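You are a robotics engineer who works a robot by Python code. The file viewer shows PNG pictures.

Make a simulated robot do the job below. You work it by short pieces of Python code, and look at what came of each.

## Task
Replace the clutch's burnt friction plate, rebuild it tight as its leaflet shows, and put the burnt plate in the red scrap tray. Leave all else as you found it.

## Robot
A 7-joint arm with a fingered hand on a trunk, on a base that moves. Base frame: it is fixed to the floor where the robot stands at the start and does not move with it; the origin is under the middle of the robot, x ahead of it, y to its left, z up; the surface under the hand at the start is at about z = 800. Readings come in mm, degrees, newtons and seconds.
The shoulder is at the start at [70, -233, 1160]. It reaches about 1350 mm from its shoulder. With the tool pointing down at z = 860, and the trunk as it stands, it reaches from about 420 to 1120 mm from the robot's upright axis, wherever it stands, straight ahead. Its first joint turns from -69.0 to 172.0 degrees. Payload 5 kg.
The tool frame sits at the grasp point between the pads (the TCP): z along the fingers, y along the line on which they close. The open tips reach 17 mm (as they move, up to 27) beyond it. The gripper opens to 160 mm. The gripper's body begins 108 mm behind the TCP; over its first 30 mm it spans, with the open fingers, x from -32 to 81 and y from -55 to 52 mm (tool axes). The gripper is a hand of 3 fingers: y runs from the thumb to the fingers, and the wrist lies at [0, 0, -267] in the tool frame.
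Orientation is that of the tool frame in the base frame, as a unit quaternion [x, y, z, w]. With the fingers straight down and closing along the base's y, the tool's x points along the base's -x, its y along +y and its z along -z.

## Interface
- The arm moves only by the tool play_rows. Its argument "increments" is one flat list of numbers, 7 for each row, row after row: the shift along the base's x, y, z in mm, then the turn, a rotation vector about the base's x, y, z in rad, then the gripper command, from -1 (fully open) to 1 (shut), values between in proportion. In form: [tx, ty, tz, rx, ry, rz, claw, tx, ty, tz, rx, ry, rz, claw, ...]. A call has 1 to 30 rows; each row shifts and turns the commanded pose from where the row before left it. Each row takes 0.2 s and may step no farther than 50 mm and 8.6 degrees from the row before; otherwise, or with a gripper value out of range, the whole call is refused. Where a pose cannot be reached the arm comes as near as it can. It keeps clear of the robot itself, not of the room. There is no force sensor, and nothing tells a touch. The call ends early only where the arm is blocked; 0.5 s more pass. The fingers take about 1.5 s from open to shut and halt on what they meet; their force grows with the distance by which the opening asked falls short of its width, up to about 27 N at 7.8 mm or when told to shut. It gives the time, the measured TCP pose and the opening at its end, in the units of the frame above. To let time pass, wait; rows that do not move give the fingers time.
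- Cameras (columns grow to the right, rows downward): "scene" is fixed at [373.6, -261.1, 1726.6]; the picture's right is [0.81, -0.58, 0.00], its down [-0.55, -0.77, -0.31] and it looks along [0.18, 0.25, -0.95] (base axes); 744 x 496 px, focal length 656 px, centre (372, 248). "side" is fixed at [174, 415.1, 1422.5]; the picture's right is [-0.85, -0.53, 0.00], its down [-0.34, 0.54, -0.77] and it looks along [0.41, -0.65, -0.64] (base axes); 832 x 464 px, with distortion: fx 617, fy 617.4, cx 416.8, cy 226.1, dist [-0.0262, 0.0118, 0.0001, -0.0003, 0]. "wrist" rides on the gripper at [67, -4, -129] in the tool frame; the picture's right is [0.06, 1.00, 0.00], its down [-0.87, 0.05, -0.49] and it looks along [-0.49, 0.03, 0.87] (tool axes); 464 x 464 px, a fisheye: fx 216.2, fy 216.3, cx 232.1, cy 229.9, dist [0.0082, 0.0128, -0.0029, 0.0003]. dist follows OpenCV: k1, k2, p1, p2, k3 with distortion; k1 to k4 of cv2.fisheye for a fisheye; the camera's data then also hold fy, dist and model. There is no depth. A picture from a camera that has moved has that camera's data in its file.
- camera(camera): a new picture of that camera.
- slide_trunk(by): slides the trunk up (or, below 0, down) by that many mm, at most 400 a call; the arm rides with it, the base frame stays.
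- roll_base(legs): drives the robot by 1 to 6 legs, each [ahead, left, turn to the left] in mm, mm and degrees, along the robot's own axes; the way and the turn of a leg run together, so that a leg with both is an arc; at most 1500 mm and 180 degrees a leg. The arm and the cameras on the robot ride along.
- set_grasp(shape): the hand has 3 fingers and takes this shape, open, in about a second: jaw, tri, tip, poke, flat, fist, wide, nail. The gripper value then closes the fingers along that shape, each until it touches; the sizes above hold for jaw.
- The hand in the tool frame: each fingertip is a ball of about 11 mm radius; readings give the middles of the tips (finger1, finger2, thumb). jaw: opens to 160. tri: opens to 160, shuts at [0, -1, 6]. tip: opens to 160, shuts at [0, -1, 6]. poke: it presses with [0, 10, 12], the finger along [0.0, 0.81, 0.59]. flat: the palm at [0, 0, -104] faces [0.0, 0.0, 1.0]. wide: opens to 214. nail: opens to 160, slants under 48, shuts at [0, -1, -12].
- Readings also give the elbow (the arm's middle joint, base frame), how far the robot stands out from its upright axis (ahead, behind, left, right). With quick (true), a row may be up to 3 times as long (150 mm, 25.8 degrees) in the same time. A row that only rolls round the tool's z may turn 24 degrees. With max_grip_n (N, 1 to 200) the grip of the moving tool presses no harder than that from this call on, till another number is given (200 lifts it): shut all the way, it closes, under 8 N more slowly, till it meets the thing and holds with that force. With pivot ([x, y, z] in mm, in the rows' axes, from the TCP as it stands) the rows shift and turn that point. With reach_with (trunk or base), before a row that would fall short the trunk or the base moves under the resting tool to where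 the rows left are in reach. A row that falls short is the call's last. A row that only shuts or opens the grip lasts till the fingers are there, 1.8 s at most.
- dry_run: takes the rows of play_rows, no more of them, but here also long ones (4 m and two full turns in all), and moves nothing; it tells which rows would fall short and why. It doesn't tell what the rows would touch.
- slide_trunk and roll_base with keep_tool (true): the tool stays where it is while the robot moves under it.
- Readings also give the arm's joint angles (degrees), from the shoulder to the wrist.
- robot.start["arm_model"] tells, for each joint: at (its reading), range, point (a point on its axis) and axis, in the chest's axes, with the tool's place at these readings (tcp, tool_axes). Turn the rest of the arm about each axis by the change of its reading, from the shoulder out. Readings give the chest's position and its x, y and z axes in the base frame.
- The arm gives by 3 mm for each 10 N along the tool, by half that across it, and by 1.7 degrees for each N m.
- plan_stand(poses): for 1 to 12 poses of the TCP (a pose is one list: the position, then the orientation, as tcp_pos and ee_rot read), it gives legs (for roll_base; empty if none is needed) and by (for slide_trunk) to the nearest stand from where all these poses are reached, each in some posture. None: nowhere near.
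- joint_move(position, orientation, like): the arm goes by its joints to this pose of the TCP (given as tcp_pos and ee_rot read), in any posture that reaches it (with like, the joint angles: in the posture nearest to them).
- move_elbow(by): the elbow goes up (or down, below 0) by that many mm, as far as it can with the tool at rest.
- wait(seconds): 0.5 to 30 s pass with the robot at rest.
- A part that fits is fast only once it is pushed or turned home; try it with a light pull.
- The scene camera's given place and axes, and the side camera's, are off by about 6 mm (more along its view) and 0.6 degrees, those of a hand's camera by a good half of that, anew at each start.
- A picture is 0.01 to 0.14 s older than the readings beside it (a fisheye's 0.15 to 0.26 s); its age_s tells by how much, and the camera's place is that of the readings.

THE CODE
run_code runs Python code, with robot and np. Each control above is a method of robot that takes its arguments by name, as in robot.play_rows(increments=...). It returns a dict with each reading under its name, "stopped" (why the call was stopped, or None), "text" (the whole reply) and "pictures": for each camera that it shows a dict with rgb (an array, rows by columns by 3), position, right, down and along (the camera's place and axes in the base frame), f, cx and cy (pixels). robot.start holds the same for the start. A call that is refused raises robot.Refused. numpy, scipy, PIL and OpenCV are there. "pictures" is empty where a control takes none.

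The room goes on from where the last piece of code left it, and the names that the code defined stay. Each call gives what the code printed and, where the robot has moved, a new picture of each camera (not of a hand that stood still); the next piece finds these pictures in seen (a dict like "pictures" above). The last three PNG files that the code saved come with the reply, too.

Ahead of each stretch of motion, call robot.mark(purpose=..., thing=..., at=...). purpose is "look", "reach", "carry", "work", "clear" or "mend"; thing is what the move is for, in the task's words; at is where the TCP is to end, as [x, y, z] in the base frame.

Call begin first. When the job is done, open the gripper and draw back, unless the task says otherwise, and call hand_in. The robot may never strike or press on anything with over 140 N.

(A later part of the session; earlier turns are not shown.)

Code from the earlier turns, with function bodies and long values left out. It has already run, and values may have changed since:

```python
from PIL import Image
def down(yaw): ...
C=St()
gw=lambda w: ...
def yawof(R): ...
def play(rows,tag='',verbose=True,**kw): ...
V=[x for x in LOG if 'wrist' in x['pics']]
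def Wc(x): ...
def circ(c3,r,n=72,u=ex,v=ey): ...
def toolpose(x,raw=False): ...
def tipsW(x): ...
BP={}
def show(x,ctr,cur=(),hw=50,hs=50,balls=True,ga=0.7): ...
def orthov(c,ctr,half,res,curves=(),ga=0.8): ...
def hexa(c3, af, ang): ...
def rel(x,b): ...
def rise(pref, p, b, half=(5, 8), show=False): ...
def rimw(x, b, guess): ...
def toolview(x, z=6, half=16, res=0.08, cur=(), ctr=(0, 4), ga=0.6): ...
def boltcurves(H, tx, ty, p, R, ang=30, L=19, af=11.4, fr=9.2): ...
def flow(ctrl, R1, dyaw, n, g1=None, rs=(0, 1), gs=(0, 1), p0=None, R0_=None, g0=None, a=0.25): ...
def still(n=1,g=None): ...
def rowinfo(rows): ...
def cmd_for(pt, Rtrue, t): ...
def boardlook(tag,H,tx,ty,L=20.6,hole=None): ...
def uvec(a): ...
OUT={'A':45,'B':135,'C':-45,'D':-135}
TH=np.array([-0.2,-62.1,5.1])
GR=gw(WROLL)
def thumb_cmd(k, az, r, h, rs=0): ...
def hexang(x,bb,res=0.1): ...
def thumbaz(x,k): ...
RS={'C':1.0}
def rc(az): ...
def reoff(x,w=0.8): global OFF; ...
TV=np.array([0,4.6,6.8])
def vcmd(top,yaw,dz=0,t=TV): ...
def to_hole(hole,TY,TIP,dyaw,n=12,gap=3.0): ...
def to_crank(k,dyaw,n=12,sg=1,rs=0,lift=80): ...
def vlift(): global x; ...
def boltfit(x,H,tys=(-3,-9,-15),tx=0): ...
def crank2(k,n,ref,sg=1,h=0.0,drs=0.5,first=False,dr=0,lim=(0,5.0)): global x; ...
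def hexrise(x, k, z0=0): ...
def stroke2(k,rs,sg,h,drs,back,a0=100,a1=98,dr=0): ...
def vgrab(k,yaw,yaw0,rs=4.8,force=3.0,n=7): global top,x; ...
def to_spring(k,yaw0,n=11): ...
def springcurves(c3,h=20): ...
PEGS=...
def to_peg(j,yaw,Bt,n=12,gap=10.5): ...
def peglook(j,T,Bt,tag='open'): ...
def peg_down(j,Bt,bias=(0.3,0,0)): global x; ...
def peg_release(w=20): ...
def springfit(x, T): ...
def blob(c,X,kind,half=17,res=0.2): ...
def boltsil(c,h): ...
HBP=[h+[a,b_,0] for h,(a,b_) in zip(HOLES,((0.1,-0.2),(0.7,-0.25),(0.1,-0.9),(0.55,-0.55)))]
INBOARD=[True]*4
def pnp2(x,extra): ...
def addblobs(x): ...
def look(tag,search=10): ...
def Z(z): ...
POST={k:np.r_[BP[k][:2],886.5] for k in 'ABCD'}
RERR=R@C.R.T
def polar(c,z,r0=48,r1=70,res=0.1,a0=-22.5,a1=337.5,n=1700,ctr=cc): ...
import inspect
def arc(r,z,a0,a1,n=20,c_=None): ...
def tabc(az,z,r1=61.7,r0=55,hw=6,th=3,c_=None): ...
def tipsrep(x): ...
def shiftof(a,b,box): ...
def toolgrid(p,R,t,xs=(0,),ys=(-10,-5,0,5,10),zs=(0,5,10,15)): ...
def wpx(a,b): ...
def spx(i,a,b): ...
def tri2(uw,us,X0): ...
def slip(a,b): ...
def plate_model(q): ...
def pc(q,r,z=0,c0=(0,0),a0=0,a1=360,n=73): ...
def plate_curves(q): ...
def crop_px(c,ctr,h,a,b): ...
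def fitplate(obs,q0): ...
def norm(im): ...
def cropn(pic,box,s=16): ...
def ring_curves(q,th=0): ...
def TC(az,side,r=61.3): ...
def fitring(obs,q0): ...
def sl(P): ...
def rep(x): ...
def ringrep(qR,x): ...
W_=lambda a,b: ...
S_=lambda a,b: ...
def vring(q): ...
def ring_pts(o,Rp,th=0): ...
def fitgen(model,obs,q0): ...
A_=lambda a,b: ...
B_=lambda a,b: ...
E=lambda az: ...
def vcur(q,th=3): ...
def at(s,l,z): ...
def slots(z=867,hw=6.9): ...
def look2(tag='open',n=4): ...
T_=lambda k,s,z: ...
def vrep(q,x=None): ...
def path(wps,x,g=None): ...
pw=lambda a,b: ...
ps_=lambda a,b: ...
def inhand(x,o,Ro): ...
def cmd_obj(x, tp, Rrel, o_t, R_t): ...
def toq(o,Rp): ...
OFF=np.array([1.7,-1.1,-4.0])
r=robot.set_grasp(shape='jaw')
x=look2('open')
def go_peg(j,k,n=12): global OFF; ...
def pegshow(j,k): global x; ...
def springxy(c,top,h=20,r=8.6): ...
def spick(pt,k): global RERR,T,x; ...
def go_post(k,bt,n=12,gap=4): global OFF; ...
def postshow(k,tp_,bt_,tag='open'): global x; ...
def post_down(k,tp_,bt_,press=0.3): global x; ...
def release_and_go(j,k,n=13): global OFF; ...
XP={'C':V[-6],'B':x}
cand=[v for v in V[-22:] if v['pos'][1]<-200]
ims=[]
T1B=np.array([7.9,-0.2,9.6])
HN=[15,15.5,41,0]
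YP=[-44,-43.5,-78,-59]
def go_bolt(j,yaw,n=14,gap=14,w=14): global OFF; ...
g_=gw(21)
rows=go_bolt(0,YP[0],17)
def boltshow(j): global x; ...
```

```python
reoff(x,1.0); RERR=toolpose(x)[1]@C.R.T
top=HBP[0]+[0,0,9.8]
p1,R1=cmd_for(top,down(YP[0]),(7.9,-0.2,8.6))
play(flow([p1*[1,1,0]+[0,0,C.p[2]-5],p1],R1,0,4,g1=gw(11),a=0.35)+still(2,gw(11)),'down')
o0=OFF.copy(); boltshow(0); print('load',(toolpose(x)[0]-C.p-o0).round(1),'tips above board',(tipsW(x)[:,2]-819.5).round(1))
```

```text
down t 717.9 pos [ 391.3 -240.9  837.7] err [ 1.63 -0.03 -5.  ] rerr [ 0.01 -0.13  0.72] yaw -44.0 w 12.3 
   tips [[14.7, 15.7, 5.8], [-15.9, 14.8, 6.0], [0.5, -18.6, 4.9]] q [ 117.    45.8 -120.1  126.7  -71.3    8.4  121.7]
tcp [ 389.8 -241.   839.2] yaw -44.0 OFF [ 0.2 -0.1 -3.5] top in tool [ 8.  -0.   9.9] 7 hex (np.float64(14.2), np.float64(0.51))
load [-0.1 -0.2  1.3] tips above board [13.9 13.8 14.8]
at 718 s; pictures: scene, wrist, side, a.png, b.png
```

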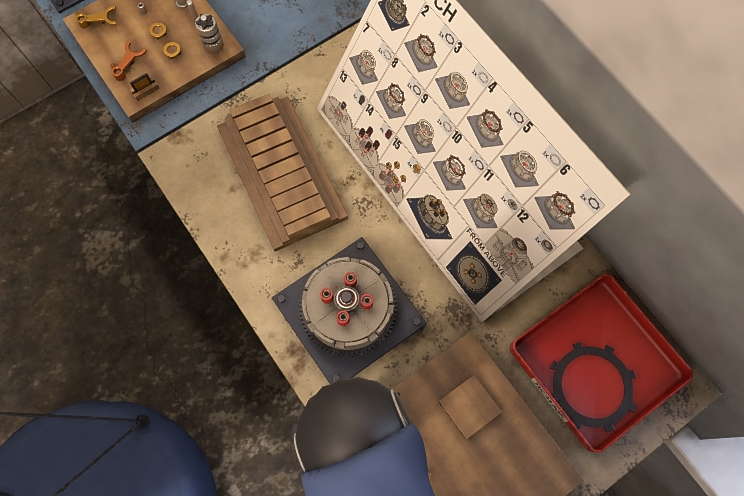

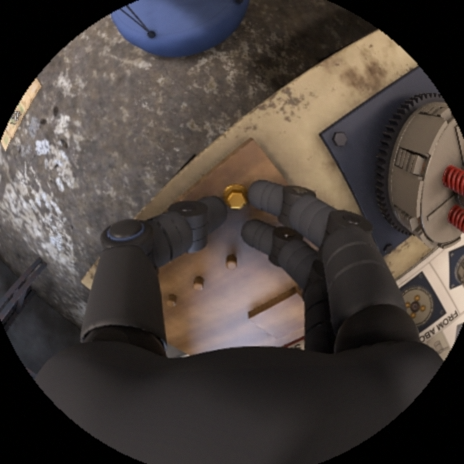

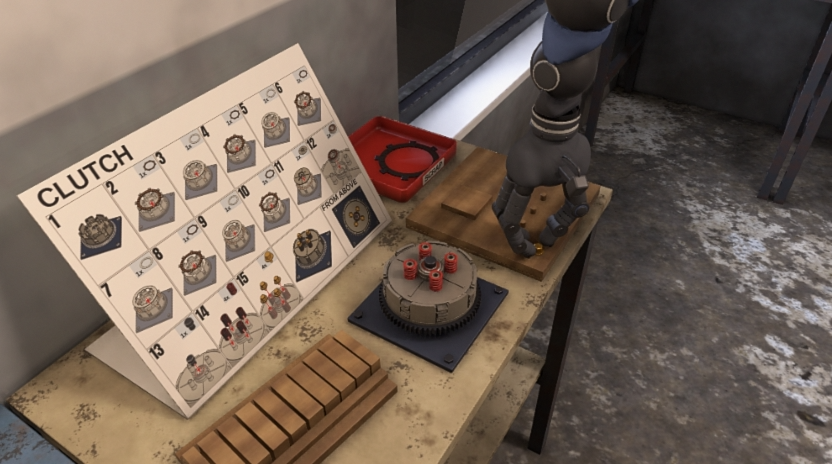

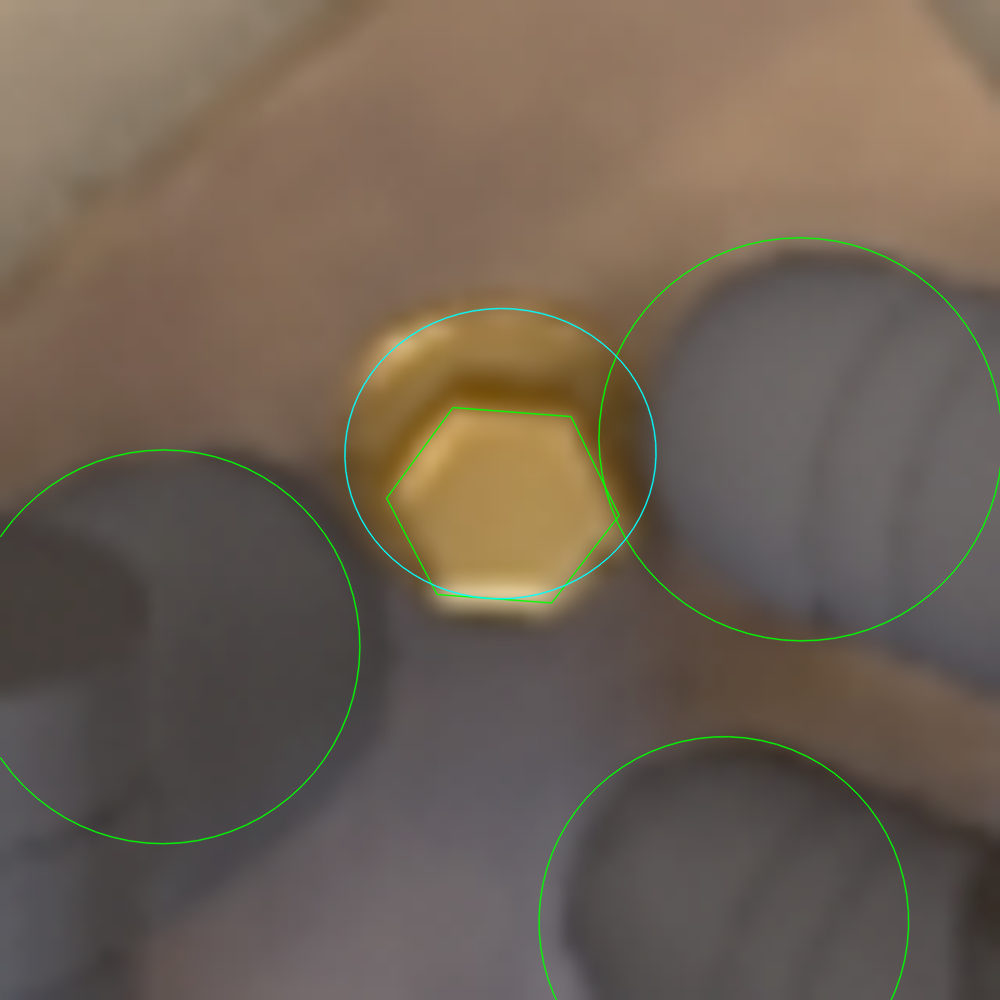

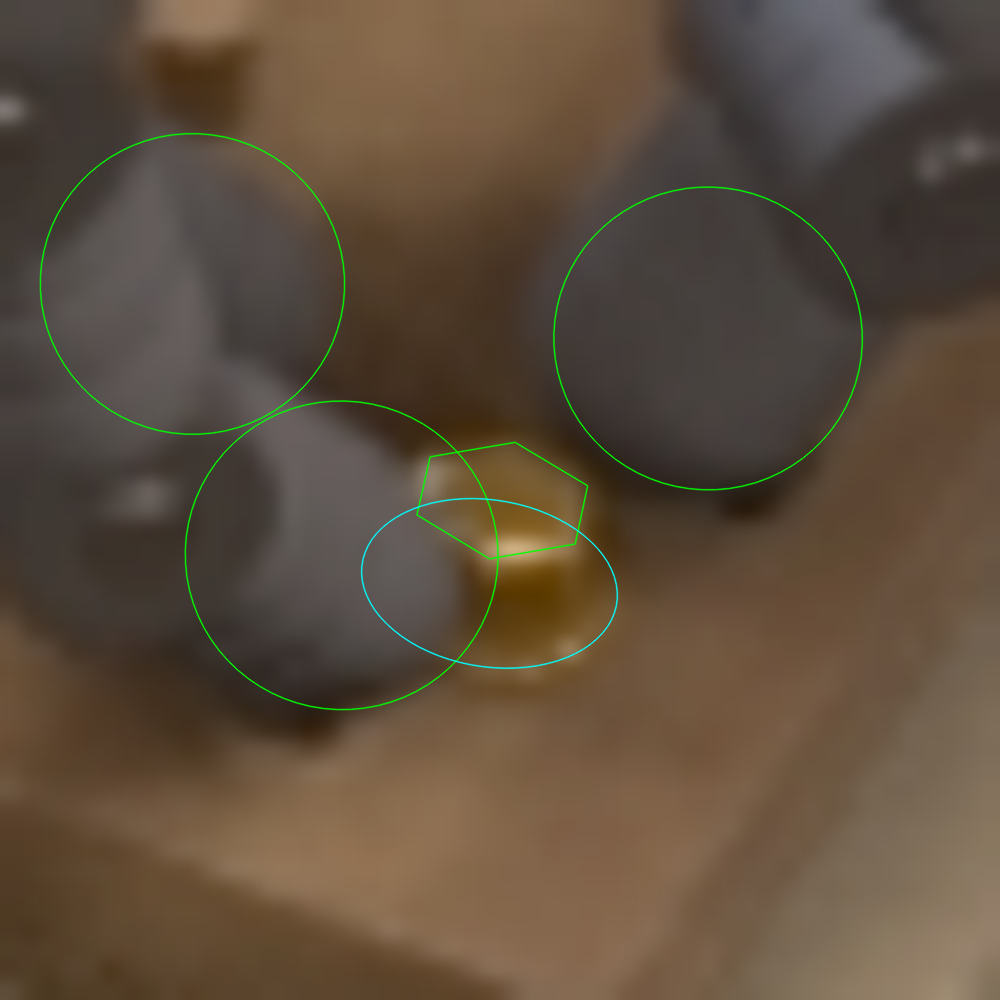

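```python
play([[0,0,-0.5,0,0,0,1]]+still(4,1),'shut',max_grip_n=4); xg=look2('pull'); print('rel',rel(xg,top).round(1),'OFF',(toolpose(xg)[0]-C.p).round(1))
robot.mark(purpose='carry',thing='clutch bolt',at=[446.,-61.,911.])
play([[0,0,dz,0,0,0,1] for dz in (1.5,2,2.5)]+still(2),'up'); x=look2('mov'); p,R=toolpose(x); print(p.round(1),(p-C.p).round(1))
H=rel(xg,top)
cur=boltcurves(H,0,0,p,R,HN[0],L=20) if False else [hexa(p+R@H,11.4,HN[0]),(circ(p+R@H-[0,0,8],9.2),(0,255,255)),(circ(HBP[0],9.2),(255,255,0))]
show(x,p+R@H,cur,hw=40,hs=25,balls=False)
Image.fromarray(np.hstack([toolview(xg,H[2],16,0.06),toolview(x,H[2],16,0.06)])).save('c.png')
```

```text
shut t 719.2 pos [ 392.4 -240.4  837.8] err [ 2.73  0.47 -4.4 ] rerr [-0.05  0.02  0.62] yaw -44.2 w 3.8 
   tips [[14.7, 11.6, 6.1], [-14.7, 8.9, 5.5], [-0.7, -13.1, 4.0]] q [ 117.    45.8 -120.1  126.6  -71.3    8.5  121.7]
rel [ 8.3 -0.6  8.7] OFF [ 0.8  0.1 -4.2]
up t 720.7 pos [ 389.9 -240.8  843.5] err [ 0.23  0.07 -4.7 ] rerr [-0.2  -0.04  0.83] yaw -43.9 w 0.1 
   tips [[14.7, 9.3, 4.7], [-14.7, 8.9, 5.5], [0.4, -10.5, 4.0]] q [ 117.3   45.8 -119.8  126.8  -71.7    8.9  121.8]
[ 389.5 -241.   842.7] [-0.1 -0.1 -5.5]
at 721 s; pictures: scene, wrist, side, a.png, b.png, c.png
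```

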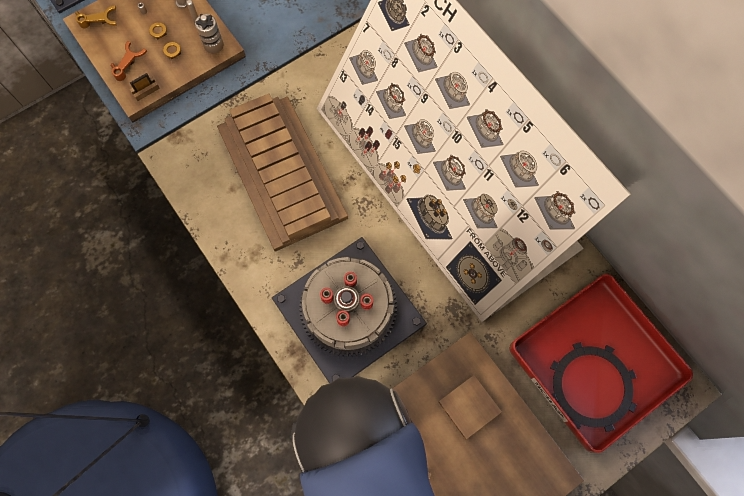

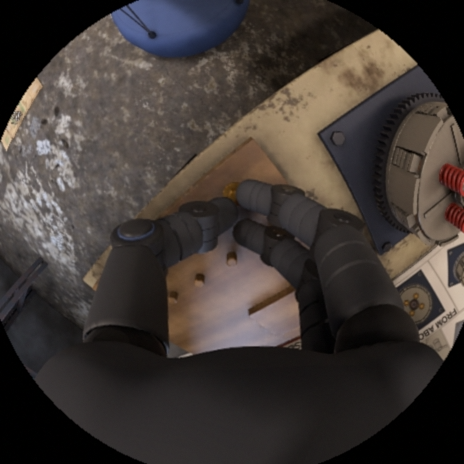

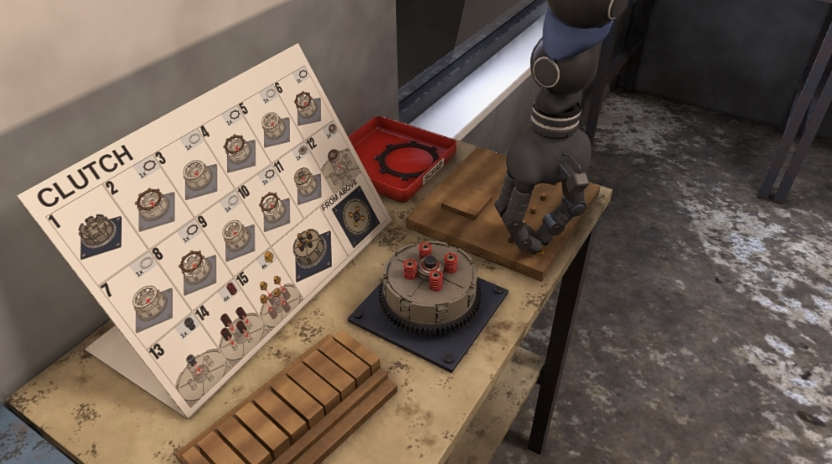

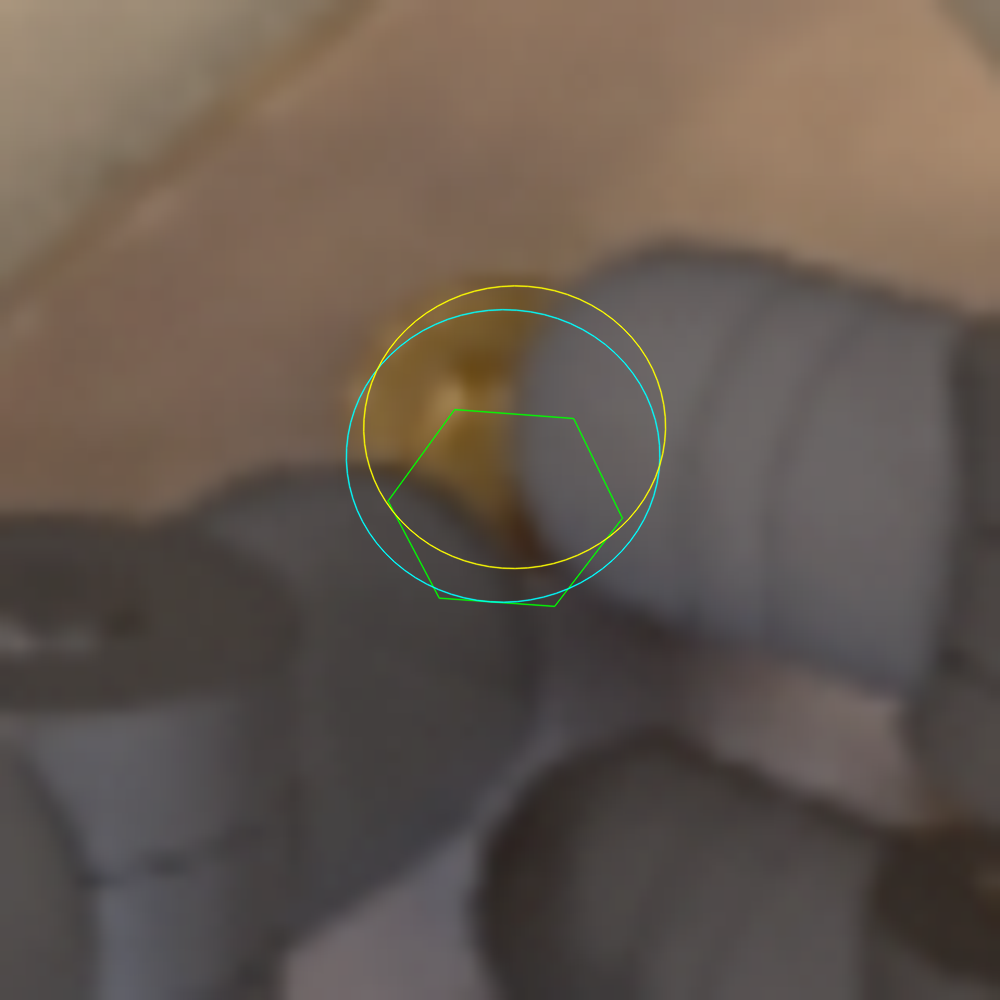

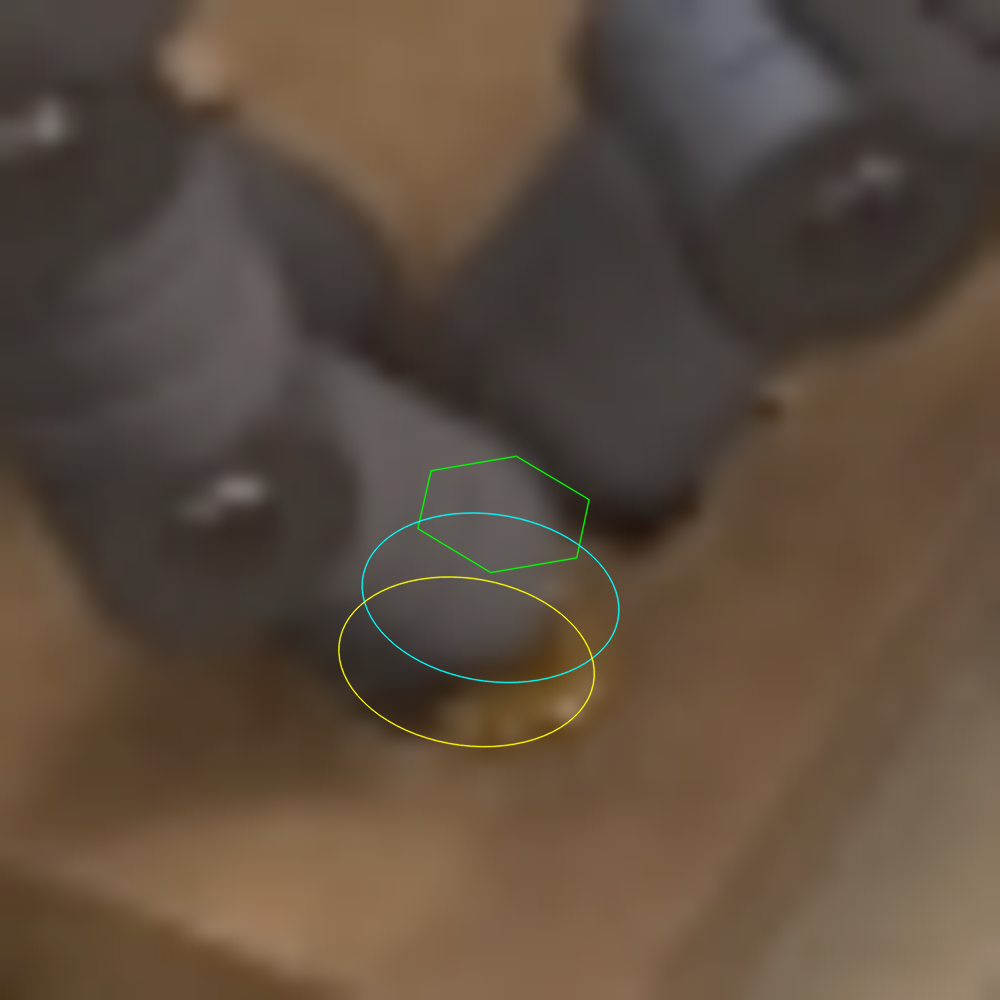

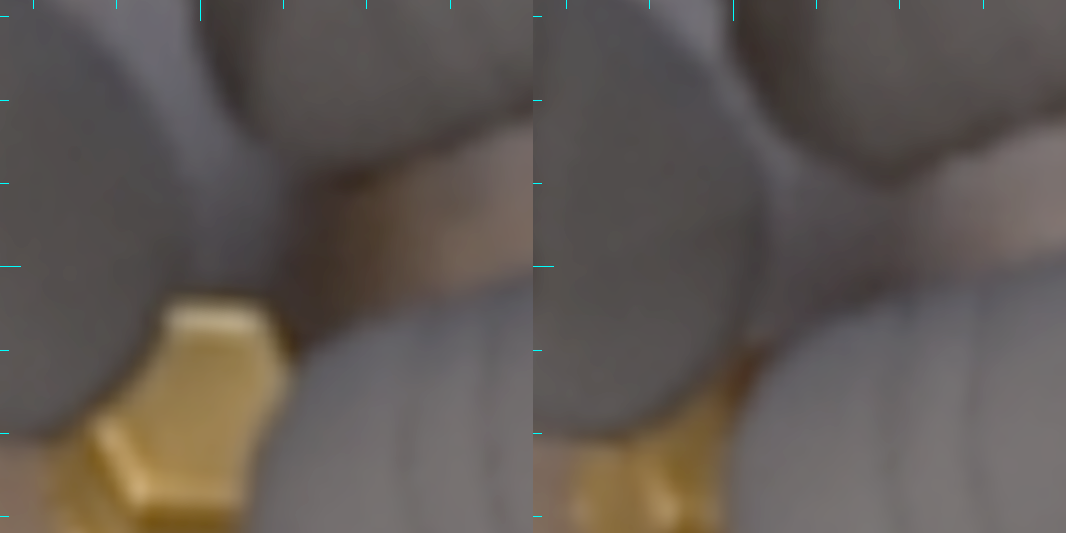

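```python
def nailhand(w):
    yf=10.3+w/2; yt=-12-w/2; caps=[]
    for xx in (15,-15):
        a=np.array([xx,yf,10.3]); b=a+[0,25,7]; caps+=[(a,b,9.9),(b,b+[0,20,38],10.8)]
    a=np.array([0,yt,11.8]); b=a+[0,-25,8]; caps+=[(a,b,11.5),(b,b+[0,-20,36],12.3)]
    return caps
def clearance(yaw,T,obs,ws=(4,20)):
    ex=uvec(yaw+180); ey=uvec(yaw+90); m=99
    for w in ws:
        for a,b,r in nailhand(w):
            S=a+np.linspace(0,1,14)[:,None]*(b-a)-[T[0],T[1],0]; W=S[:,:1]*ex+S[:,1:2]*ey
            for (ox,oy,ro,zt) in obs:
                dr=np.maximum(np.hypot(W[:,0]-ox,W[:,1]-oy)-ro,0); dz=np.maximum(S[:,2]-zt,0); m=min(m,(np.hypot(dr,dz)-r).min())
    return m
def boardobs(j,present):
    o=[(p_[0]-HBP[j][0],p_[1]-HBP[j][1],4.4,10) for p_ in PEGS]
    for i in present:
        if i!=j: d_=HBP[i]-HBP[j]; o+=[(d_[0],d_[1],6.6,9.8),(d_[0],d_[1],9.2,2.5)]
    return o
def clutchobs(k,present):
    o=[]
    for i in present: d_=BP[i]-BP[k]; o+=[(d_[0],d_[1],6.6,9.8),(d_[0],d_[1],9.2,2.5)]
    return o or [(500,500,1,1)]
ys=list(range(-90,61,10)); print('      ',' '.join('%4d'%y for y in ys))
for nm,T_x in (('f1',(7.9,0)),('f2',(-7.9,0)),('V',(0,4.6))):
    for j in range(4): print(nm,'b',j,' '.join('%4.0f'%clearance(y,T_x,boardobs(j,range(j,4))) for y in ys))
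for nm,T_x in (('f1',(7.9,0)),('f2',(-7.9,0)),('V',(0,4.6))):
    for k in 'ABCD':
        for i in 'ABCD':
            if i!=k: print(nm,k,i,' ',' '.join('%4.0f'%clearance(y,T_x,clutchobs(k,[i])) for y in ys))
```

```text
-90  -80  -70  -60  -50  -40  -30  -20  -10    0   10   20   30   40   50   60
f1 b 0   -3    2   -3   -6   -7   -5   -4   -6   -6   -5   -1    5   -0   -1    3   -1
f1 b 1   -4    1   -3   -6   -7   -5   -4   -6   -6   -4    0    4   -0   -1    3   -1
f1 b 2   -4    1   -3   -6   -7   -5   -4   -6   -6   -5   -1    5   -0   -1    2   -1
f1 b 3   -4    1   -3   -6   -7   -5   -2   -3   -1    5   11   15   12    8    4   -1
f2 b 0   -3   -5   -4    1    6   11   11    5   -0   -5   -6   -6   -4    0   -0   -1
f2 b 1   -4   -5   -4    0    3   -0    1    4   -1   -5   -6   -6   -3    1   -1   -1
f2 b 2   -3   -5   -4   -0    4    0    1    5   -1   -5   -6   -6   -4    0   -1   -1
f2 b 3   -3   -5   -4   -0    4    0    1    6   13   20   24   27   28   24   19   14
V b 0    2   -3   -4   -4   -1    3    3   -3   -6   -8   -7   -3    2   -2   -2    2
V b 1    2   -3   -5   -5   -2    3    2   -3   -7   -7   -6   -2    3   -2   -2    2
V b 2    1   -2   -4   -4   -2    3    3   -3   -7   -8   -7   -3    2   -2   -2    1
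V b 3    2   -2   -4   -5   -2    2    2    2    6   13   15   18   20   16   11    6
f1 A B     -5   -1    4   10   14   18   21   20   17   15   13   11    8    5    1   -4
f1 A C      3    7    9    7    3   -1   -5   -7   -7   -5   -1    4   10   14   18   22
f1 A D     13    7    1   -2   -2    0    6   14   22   28   33   36   33   31   29   26
f1 B A     -5   -1   -5   -8   -9   -9   -6   -4   -1    3    7    9    7    3   -1   -5
f1 B C     -0    5    8   11   14   17   21   21   17   12    6    0   -2   -2    0    7
f1 B D      3    7    9    7    3   -1   -5   -7   -7   -5   -1    4   10   14   18   22
f1 C A     15   13   11    8    5    1   -4   -6   -7   -5   -1   -5   -8   -9   -9   -6
f1 C B     28   33   35   33   31   28   26   23   19   14    7    1   -3   -3    0   -2
f1 C D     -5   -2    4    9   14   18   21   20   17   15   13   11    8    5    1   -4
f1 D A     14    8    1   -3   -3    0   -2   -4   -4   -0    5    8   11   14   17   21
f1 D B     15   13   11    8    5    1   -4   -6   -7   -5   -1   -5   -8   -9   -9   -6
f1 D C     -5   -1   -4   -8   -9   -9   -7   -4   -1    3    6    9    7    3   -1   -5
f2 A B     -6   -7   -7   -5   -1    3    7    9    6    3   -1   -4   -7   -9   -9   -7
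f2 A C     15   18   20   21   17   14    9    4   -2   -6   -7   -7   -5   -1    3    7
f2 A D     27   21   14    6    0   -2   -2    1    7   13   18   21   21   17   14   11
f2 B A     -5   -7   -6   -3    1    5    8   11   13   15   18   20   21   17   14    9
f2 B C     15   20   23   26   28   31   33   36   32   27   21   13    6   -0   -2   -2
f2 B D     16   18   20   21   18   14    9    4   -2   -5   -7   -7   -5   -1    4    7
f2 C A      3   -1   -4   -7   -9   -9   -7   -4   -2   -6   -7   -6   -3    1    5    8
f2 C B     13   18   21   20   16   13   11    8    4   -1   -4   -4   -2   -1   -3   -3
f2 C D     -5   -7   -7   -5   -1    3    7    9    6    3   -1   -4   -7   -9   -9   -8
f2 D A     -0   -4   -4   -2   -0   -3   -3    1    8   15   20   23   26   29   31   33
f2 D B      3   -1   -4   -6   -9   -9   -7   -4   -1   -5   -7   -6   -3    1    6    9
f2 D C     -5   -7   -6   -4    1    5    8   11   13   15   17   20   21   18   14    9
V A B     -8   -7   -4    2    6   11   14   11    9    7    5    4    1   -2   -5   -6
V A C      7    9   12   14   10    6    1   -4   -7   -8   -7   -3    2    7   11   14
V A D     20   14    7   -0   -3   -3    0    7   14   20   25   27   24   22   20   19
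V B A      0   -4   -6   -6   -5   -2    1    4    5    7    9   12   14   10    6    1
V B C      8   13   16   19   20   22   24   27   24   19   13    6   -0   -3   -3    0
V B D      7    9   12   14   10    6    1   -4   -7   -8   -7   -3    2    7   11   14
V C A      7    5    4    1   -2   -5   -6   -6   -4    0   -4   -6   -6   -5   -2    1
V C B     20   25   27   24   22   20   18   16   12    7    1   -2   -2    2    1   -2
V C D     -8   -7   -4    1    6   10   14   11    9    7    5    4    1   -2   -5   -6
V D A      7    1   -2   -2    2    1   -2   -2    1    7   13   16   19   20   22   24
V D B      7    6    4    1   -2   -5   -6   -6   -4    0   -4   -6   -6   -5   -2    2
V D C      1   -4   -6   -6   -5   -2    1    4    5    7    9   11   14   10    6    1
at 721 s; pictures: none, as the robot has not moved
```

```python
robot.mark(purpose='mend',thing='clutch bolt',at=[391.6,-233.,820.])
YP=[18,18.5,47,2]; TN=np.array([7.8,-0.1,-9.8])
OFF=np.array([0.4,-0.4,-4.5])
pA,RA=cmd_for(HBP[0]+[0,0,9.8+40],down(-10),TN)
play(flow([C.p+[0,0,15],pA],RA,-10-yawof(RERR@C.R),5,gw(40),rs=(0.1,1),a=0.2),'rise',max_grip_n=200)
r=robot.set_grasp(shape='nail'); C.r=r; C.g=-1
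p1,R1=cmd_for(HBP[0]+[0,0,9.8+16],down(YP[0]),TN)
rows=flow([C.p+(p1-C.p)*[1,1,0],p1],R1,YP[0]-yawof(RERR@C.R),9,gw(22),rs=(0,0.7),gs=(0,0.75),a=0.45)+still(2,gw(22))
rowinfo(rows); print(np.c_[C.p+OFF+np.cumsum(np.array(rows)[:,:3],0),(1-np.array(rows)[:,6])*80].round(0).tolist())
```

```text
Traceback (most recent call last):
  File "code241", line 5, in <module>
    play(flow([C.p+[0,0,15],pA],RA,-10-yawof(RERR@C.R),5,gw(40),rs=(0.1,1),a=0.2),'rise',max_grip_n=200)
    ~~~~^^^^^^^^^^^^^^^^^^^^^^^^^^^^^^^^^^^^^^^^^^^^^^^^^^^^^^^^^^^^^^^^^^^^^^^^^^^^^^^^^^^^^^^^^^^^^^^^
  File "code8", line 22, in play
    r=robot.play_rows(increments=[float(x) for row in ch for x in row],**kw)
Refused: row 2 steps farther than a row can; nothing moved
at 721 s; pictures: scene, wrist, side
```

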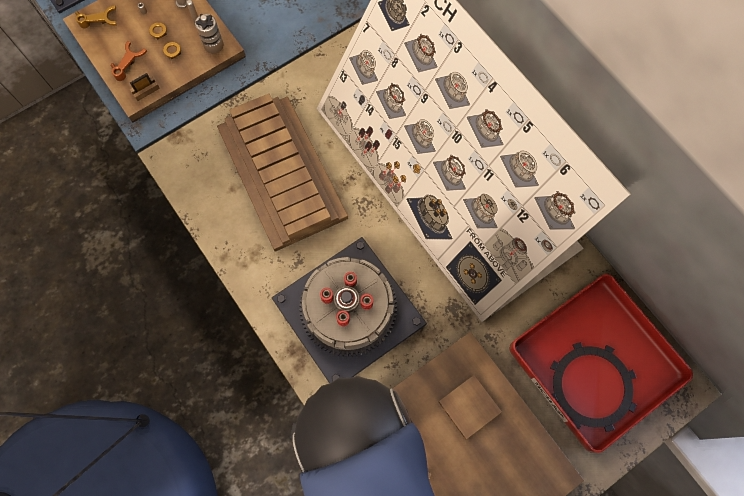

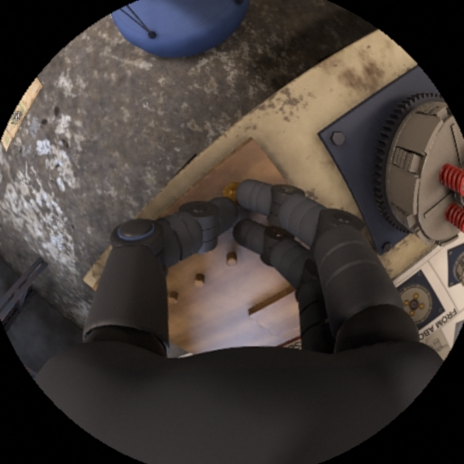

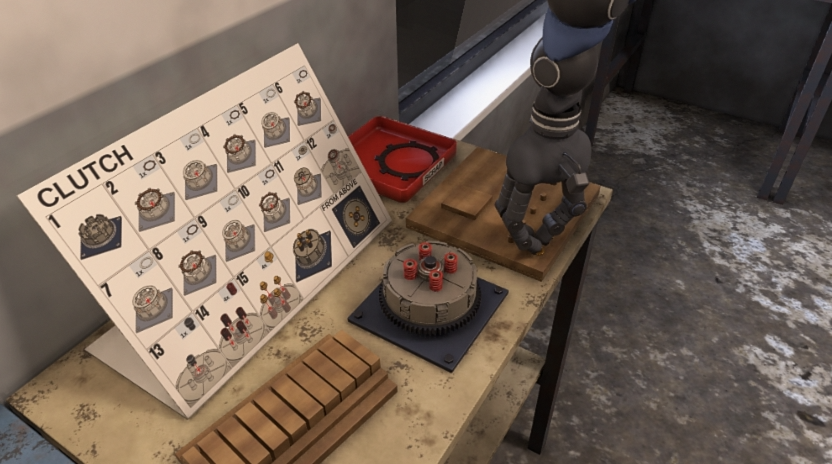

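```python
pA,RA=cmd_for(HBP[0]+[0,0,9.8+44],down(YP[0]),TN)
rows=flow([C.p+[0,0,22],pA],RA,YP[0]-yawof(RERR@C.R),10,gw(120),rs=(0.08,1),gs=(0.3,1),a=0.1); rowinfo(rows)
print(np.c_[C.p+OFF+np.cumsum(np.array(rows)[:,:3],0),-44+np.degrees(np.cumsum(np.array(rows)[:,5])),(1-np.array(rows)[:,6])*80].round(0).tolist())
```

```text
10 rows, max step 2.7 mm, 7.9 deg
[[390.0, -241.0, 845.0, -44.0, 0.0], [390.0, -241.0, 848.0, -40.0, 0.0], [390.0, -241.0, 850.0, -32.0, 0.0], [390.0, -241.0, 853.0, -24.0, 17.0], [390.0, -240.0, 856.0, -16.0, 34.0], [390.0, -240.0, 858.0, -8.0, 51.0], [391.0, -239.0, 861.0, -0.0, 69.0], [391.0, -237.0, 863.0, 8.0, 86.0], [391.0, -234.0, 864.0, 15.0, 103.0], [391.0, -233.0, 864.0, 18.0, 120.0]]
at 721 s; pictures: none, as the robot has not moved
```

```python
rows=flow([pA],RA,YP[0]-yawof(RERR@C.R),10,gw(120),rs=(0.08,1),gs=(0.3,1),a=0.1)
dz=pA[2]-C.p[2]
for r_,f_ in zip(rows,(0.15,0.3,0.3,0.17,0.08,0,0,0,0,0)): r_[2]=dz*f_
play(rows,'rise',max_grip_n=200)
r=robot.set_grasp(shape='nail'); C.r=r; C.g=-1
p1,R1=cmd_for(HBP[0]+[0,0,9.8+14],down(YP[0]),TN)
rows=flow([p1],R1,0,8,gw(22),gs=(0,0.85),a=0.3)
dz=p1[2]-C.p[2]
for r_,f_ in zip(rows,(0,0,0,0.05,0.15,0.3,0.3,0.2)): r_[2]=dz*f_
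play(rows+still(2,gw(22)),'to bolt0 nail'); boltshow(0)
```

```text
rise t 723.2 pos [ 391.  -232.   862.5] err [-0.09  0.49 -5.5 ] rerr [0.33 0.12 0.72] yaw 17.9 w 96.7 
   tips [[14.8, 57.8, 7.3], [-15.2, 58.0, 6.9], [0.7, -59.8, 5.2]] q [ 120.1   44.6 -121.   126.7  -70.5   11.4   60.7]
to bolt0 nail t 728.8 pos [ 392.3 -232.2  833.4] err [ 1.21  0.29 -4.6 ] rerr [0.33 0.12 0.6 ] yaw 17.8 w 23.9 
   tips [[15.8, 20.8, -11.6], [-14.6, 20.7, -12.9], [-0.3, -23.8, -14.0]] q [ 118.1   44.2 -122.5  126.5  -68.8    8.6   60.6]
tcp [ 392.3 -233.3  833.9] yaw 17.8 OFF [ 1.2 -0.8 -4.1] top in tool [8.4 0.5 4.7] 19 hex (np.float64(22.7), np.float64(0.19))
at 729 s; pictures: scene, wrist, side, a.png, b.png
```

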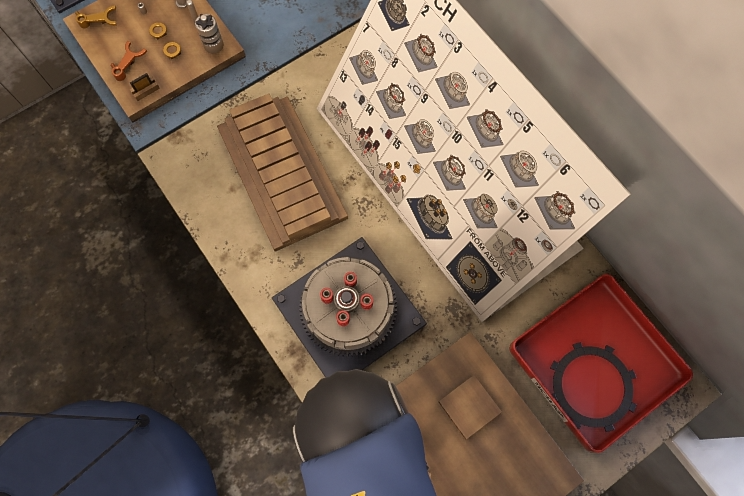

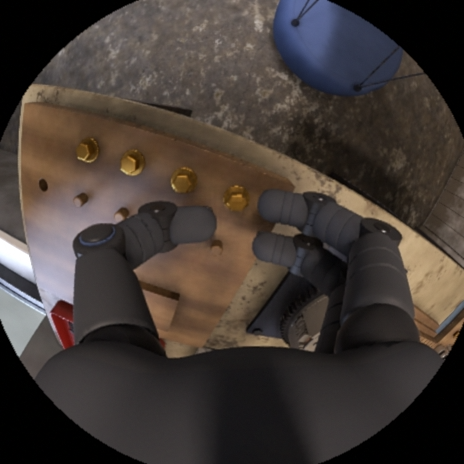

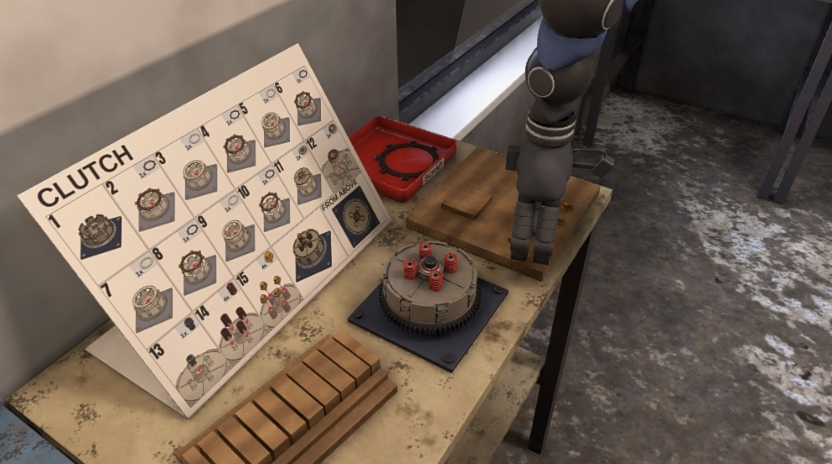

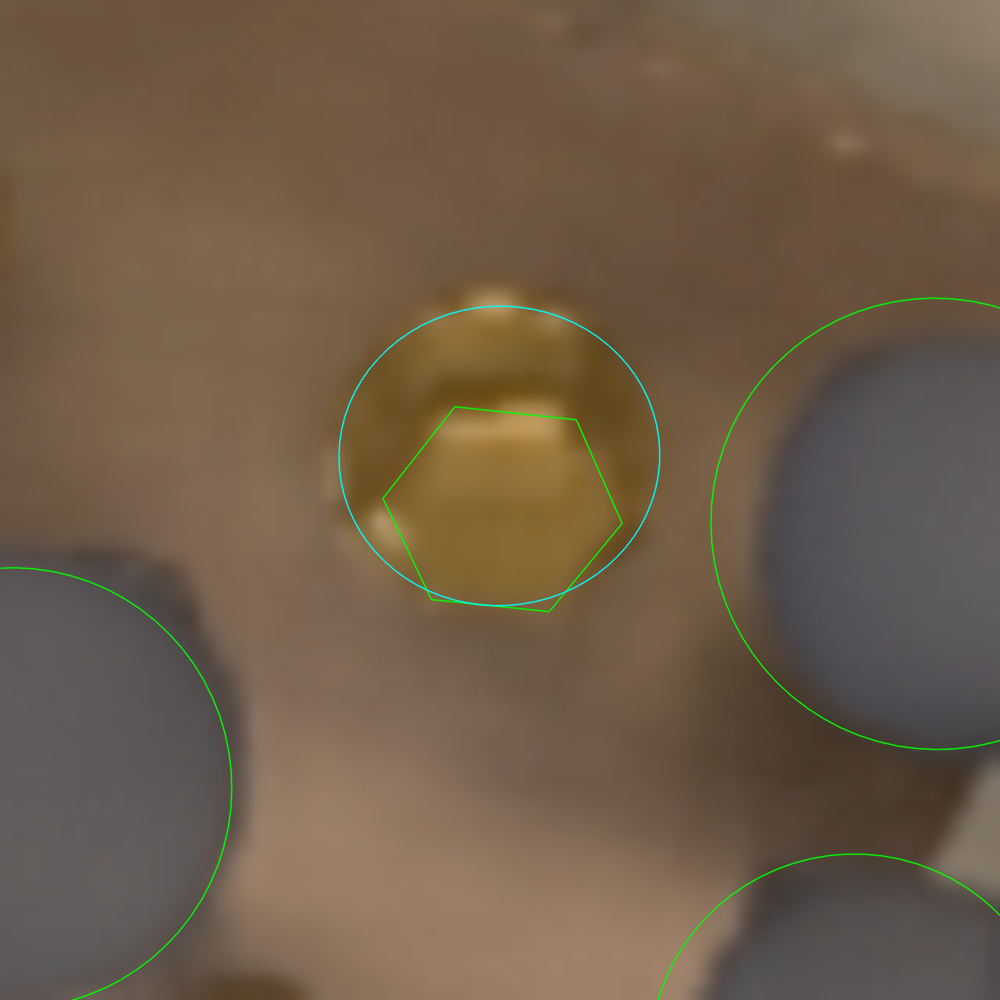

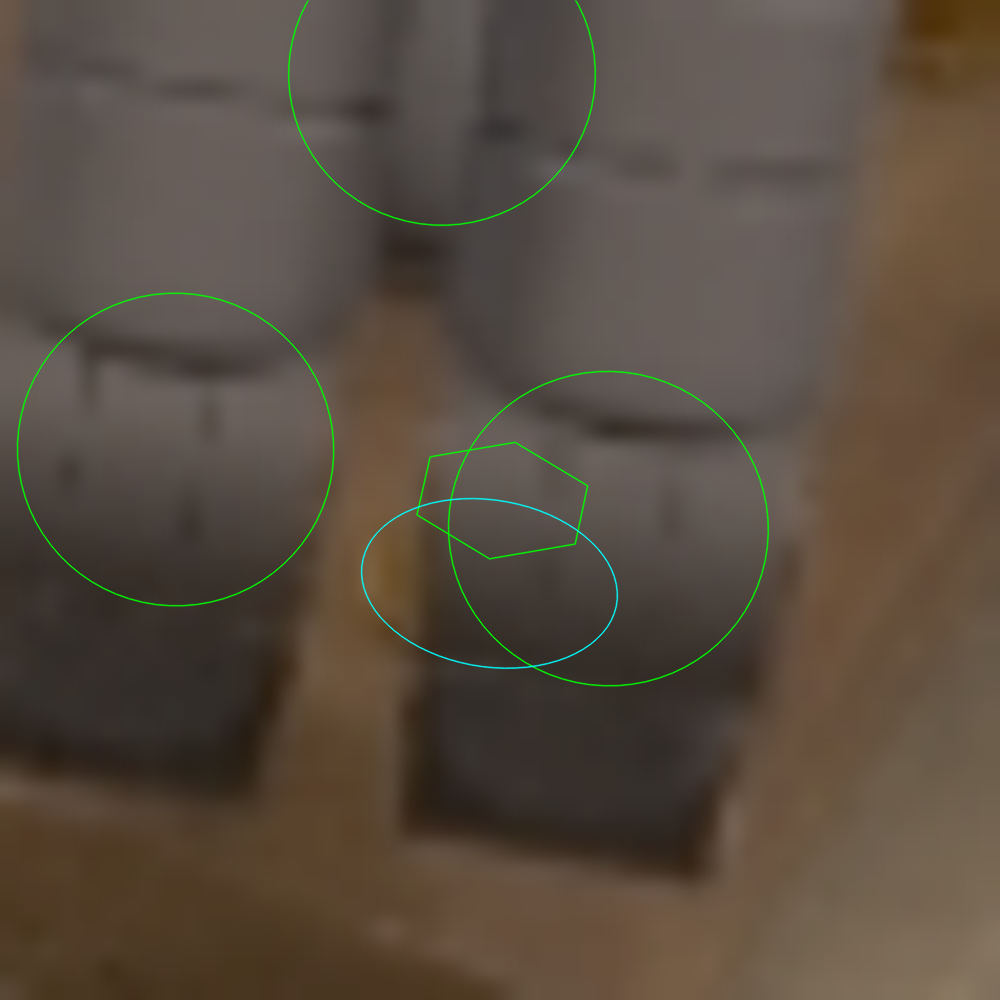

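```python
reoff(x,1.0); RERR=toolpose(x)[1]@C.R.T
TN=np.array([7.8,-0.3,-11.9]); top=HBP[0]+[0,0,9.8]
p1,R1=cmd_for(top,down(YP[0]),TN)
play(flow([p1*[1,1,0]+[0,0,C.p[2]-5],p1],R1,0,4,a=0.35)+still(2),'down',verbose=False)
xd=look('pull'); print('load',(toolpose(xd)[0]-C.p-OFF).round(1),'pos',(xd['pos']-C.p).round(1),'rel',rel(xd,top).round(1),xd['tips'].round(1).tolist())
play(still(3,gw(1)),'shut',max_grip_n=5); xg=look2('pull'); print('rel',rel(xg,top).round(1),'load',(toolpose(xg)[0]-C.p-OFF).round(1))
x=xg; H=rel(xg,top)
Image.fromarray(np.hstack([toolview(xd,H[2],20,0.06,ctr=(6,0)),toolview(xg,H[2],20,0.06,ctr=(6,0))])).save('c.png')
show(x,top,[hexa(top,11.4,HN[0]),(circ(top-[0,0,8],9.2),(0,255,255))],hw=40,hs=25,balls=False)
```

```text
load [-0.6 -0.4  2.2] pos [ 0.4 -0.  -2.3] rel [ 7.1 -0.1 -9.7] [[14.8, 21.5, -12.3], [-14.6, 20.7, -12.9], [0.3, -22.8, -13.0]]
shut t 731.2 pos [ 390.8 -231.8  818.8] err [ 0.59  0.06 -2.66] rerr [-0.04  0.04  0.85] yaw 18.3 w 9.8 
   tips [[15.1, 15.9, -11.5], [-14.9, 9.7, -12.4], [-0.1, -18.9, -13.4]] q [ 116.7   44.1 -122.8  126.6  -68.3    6.8   60.3]
rel [ 7.2  0.1 -9.7] load [-0.4 -0.6  2.2]
at 731 s; pictures: scene, wrist, side, c.png, a.png, b.png
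```

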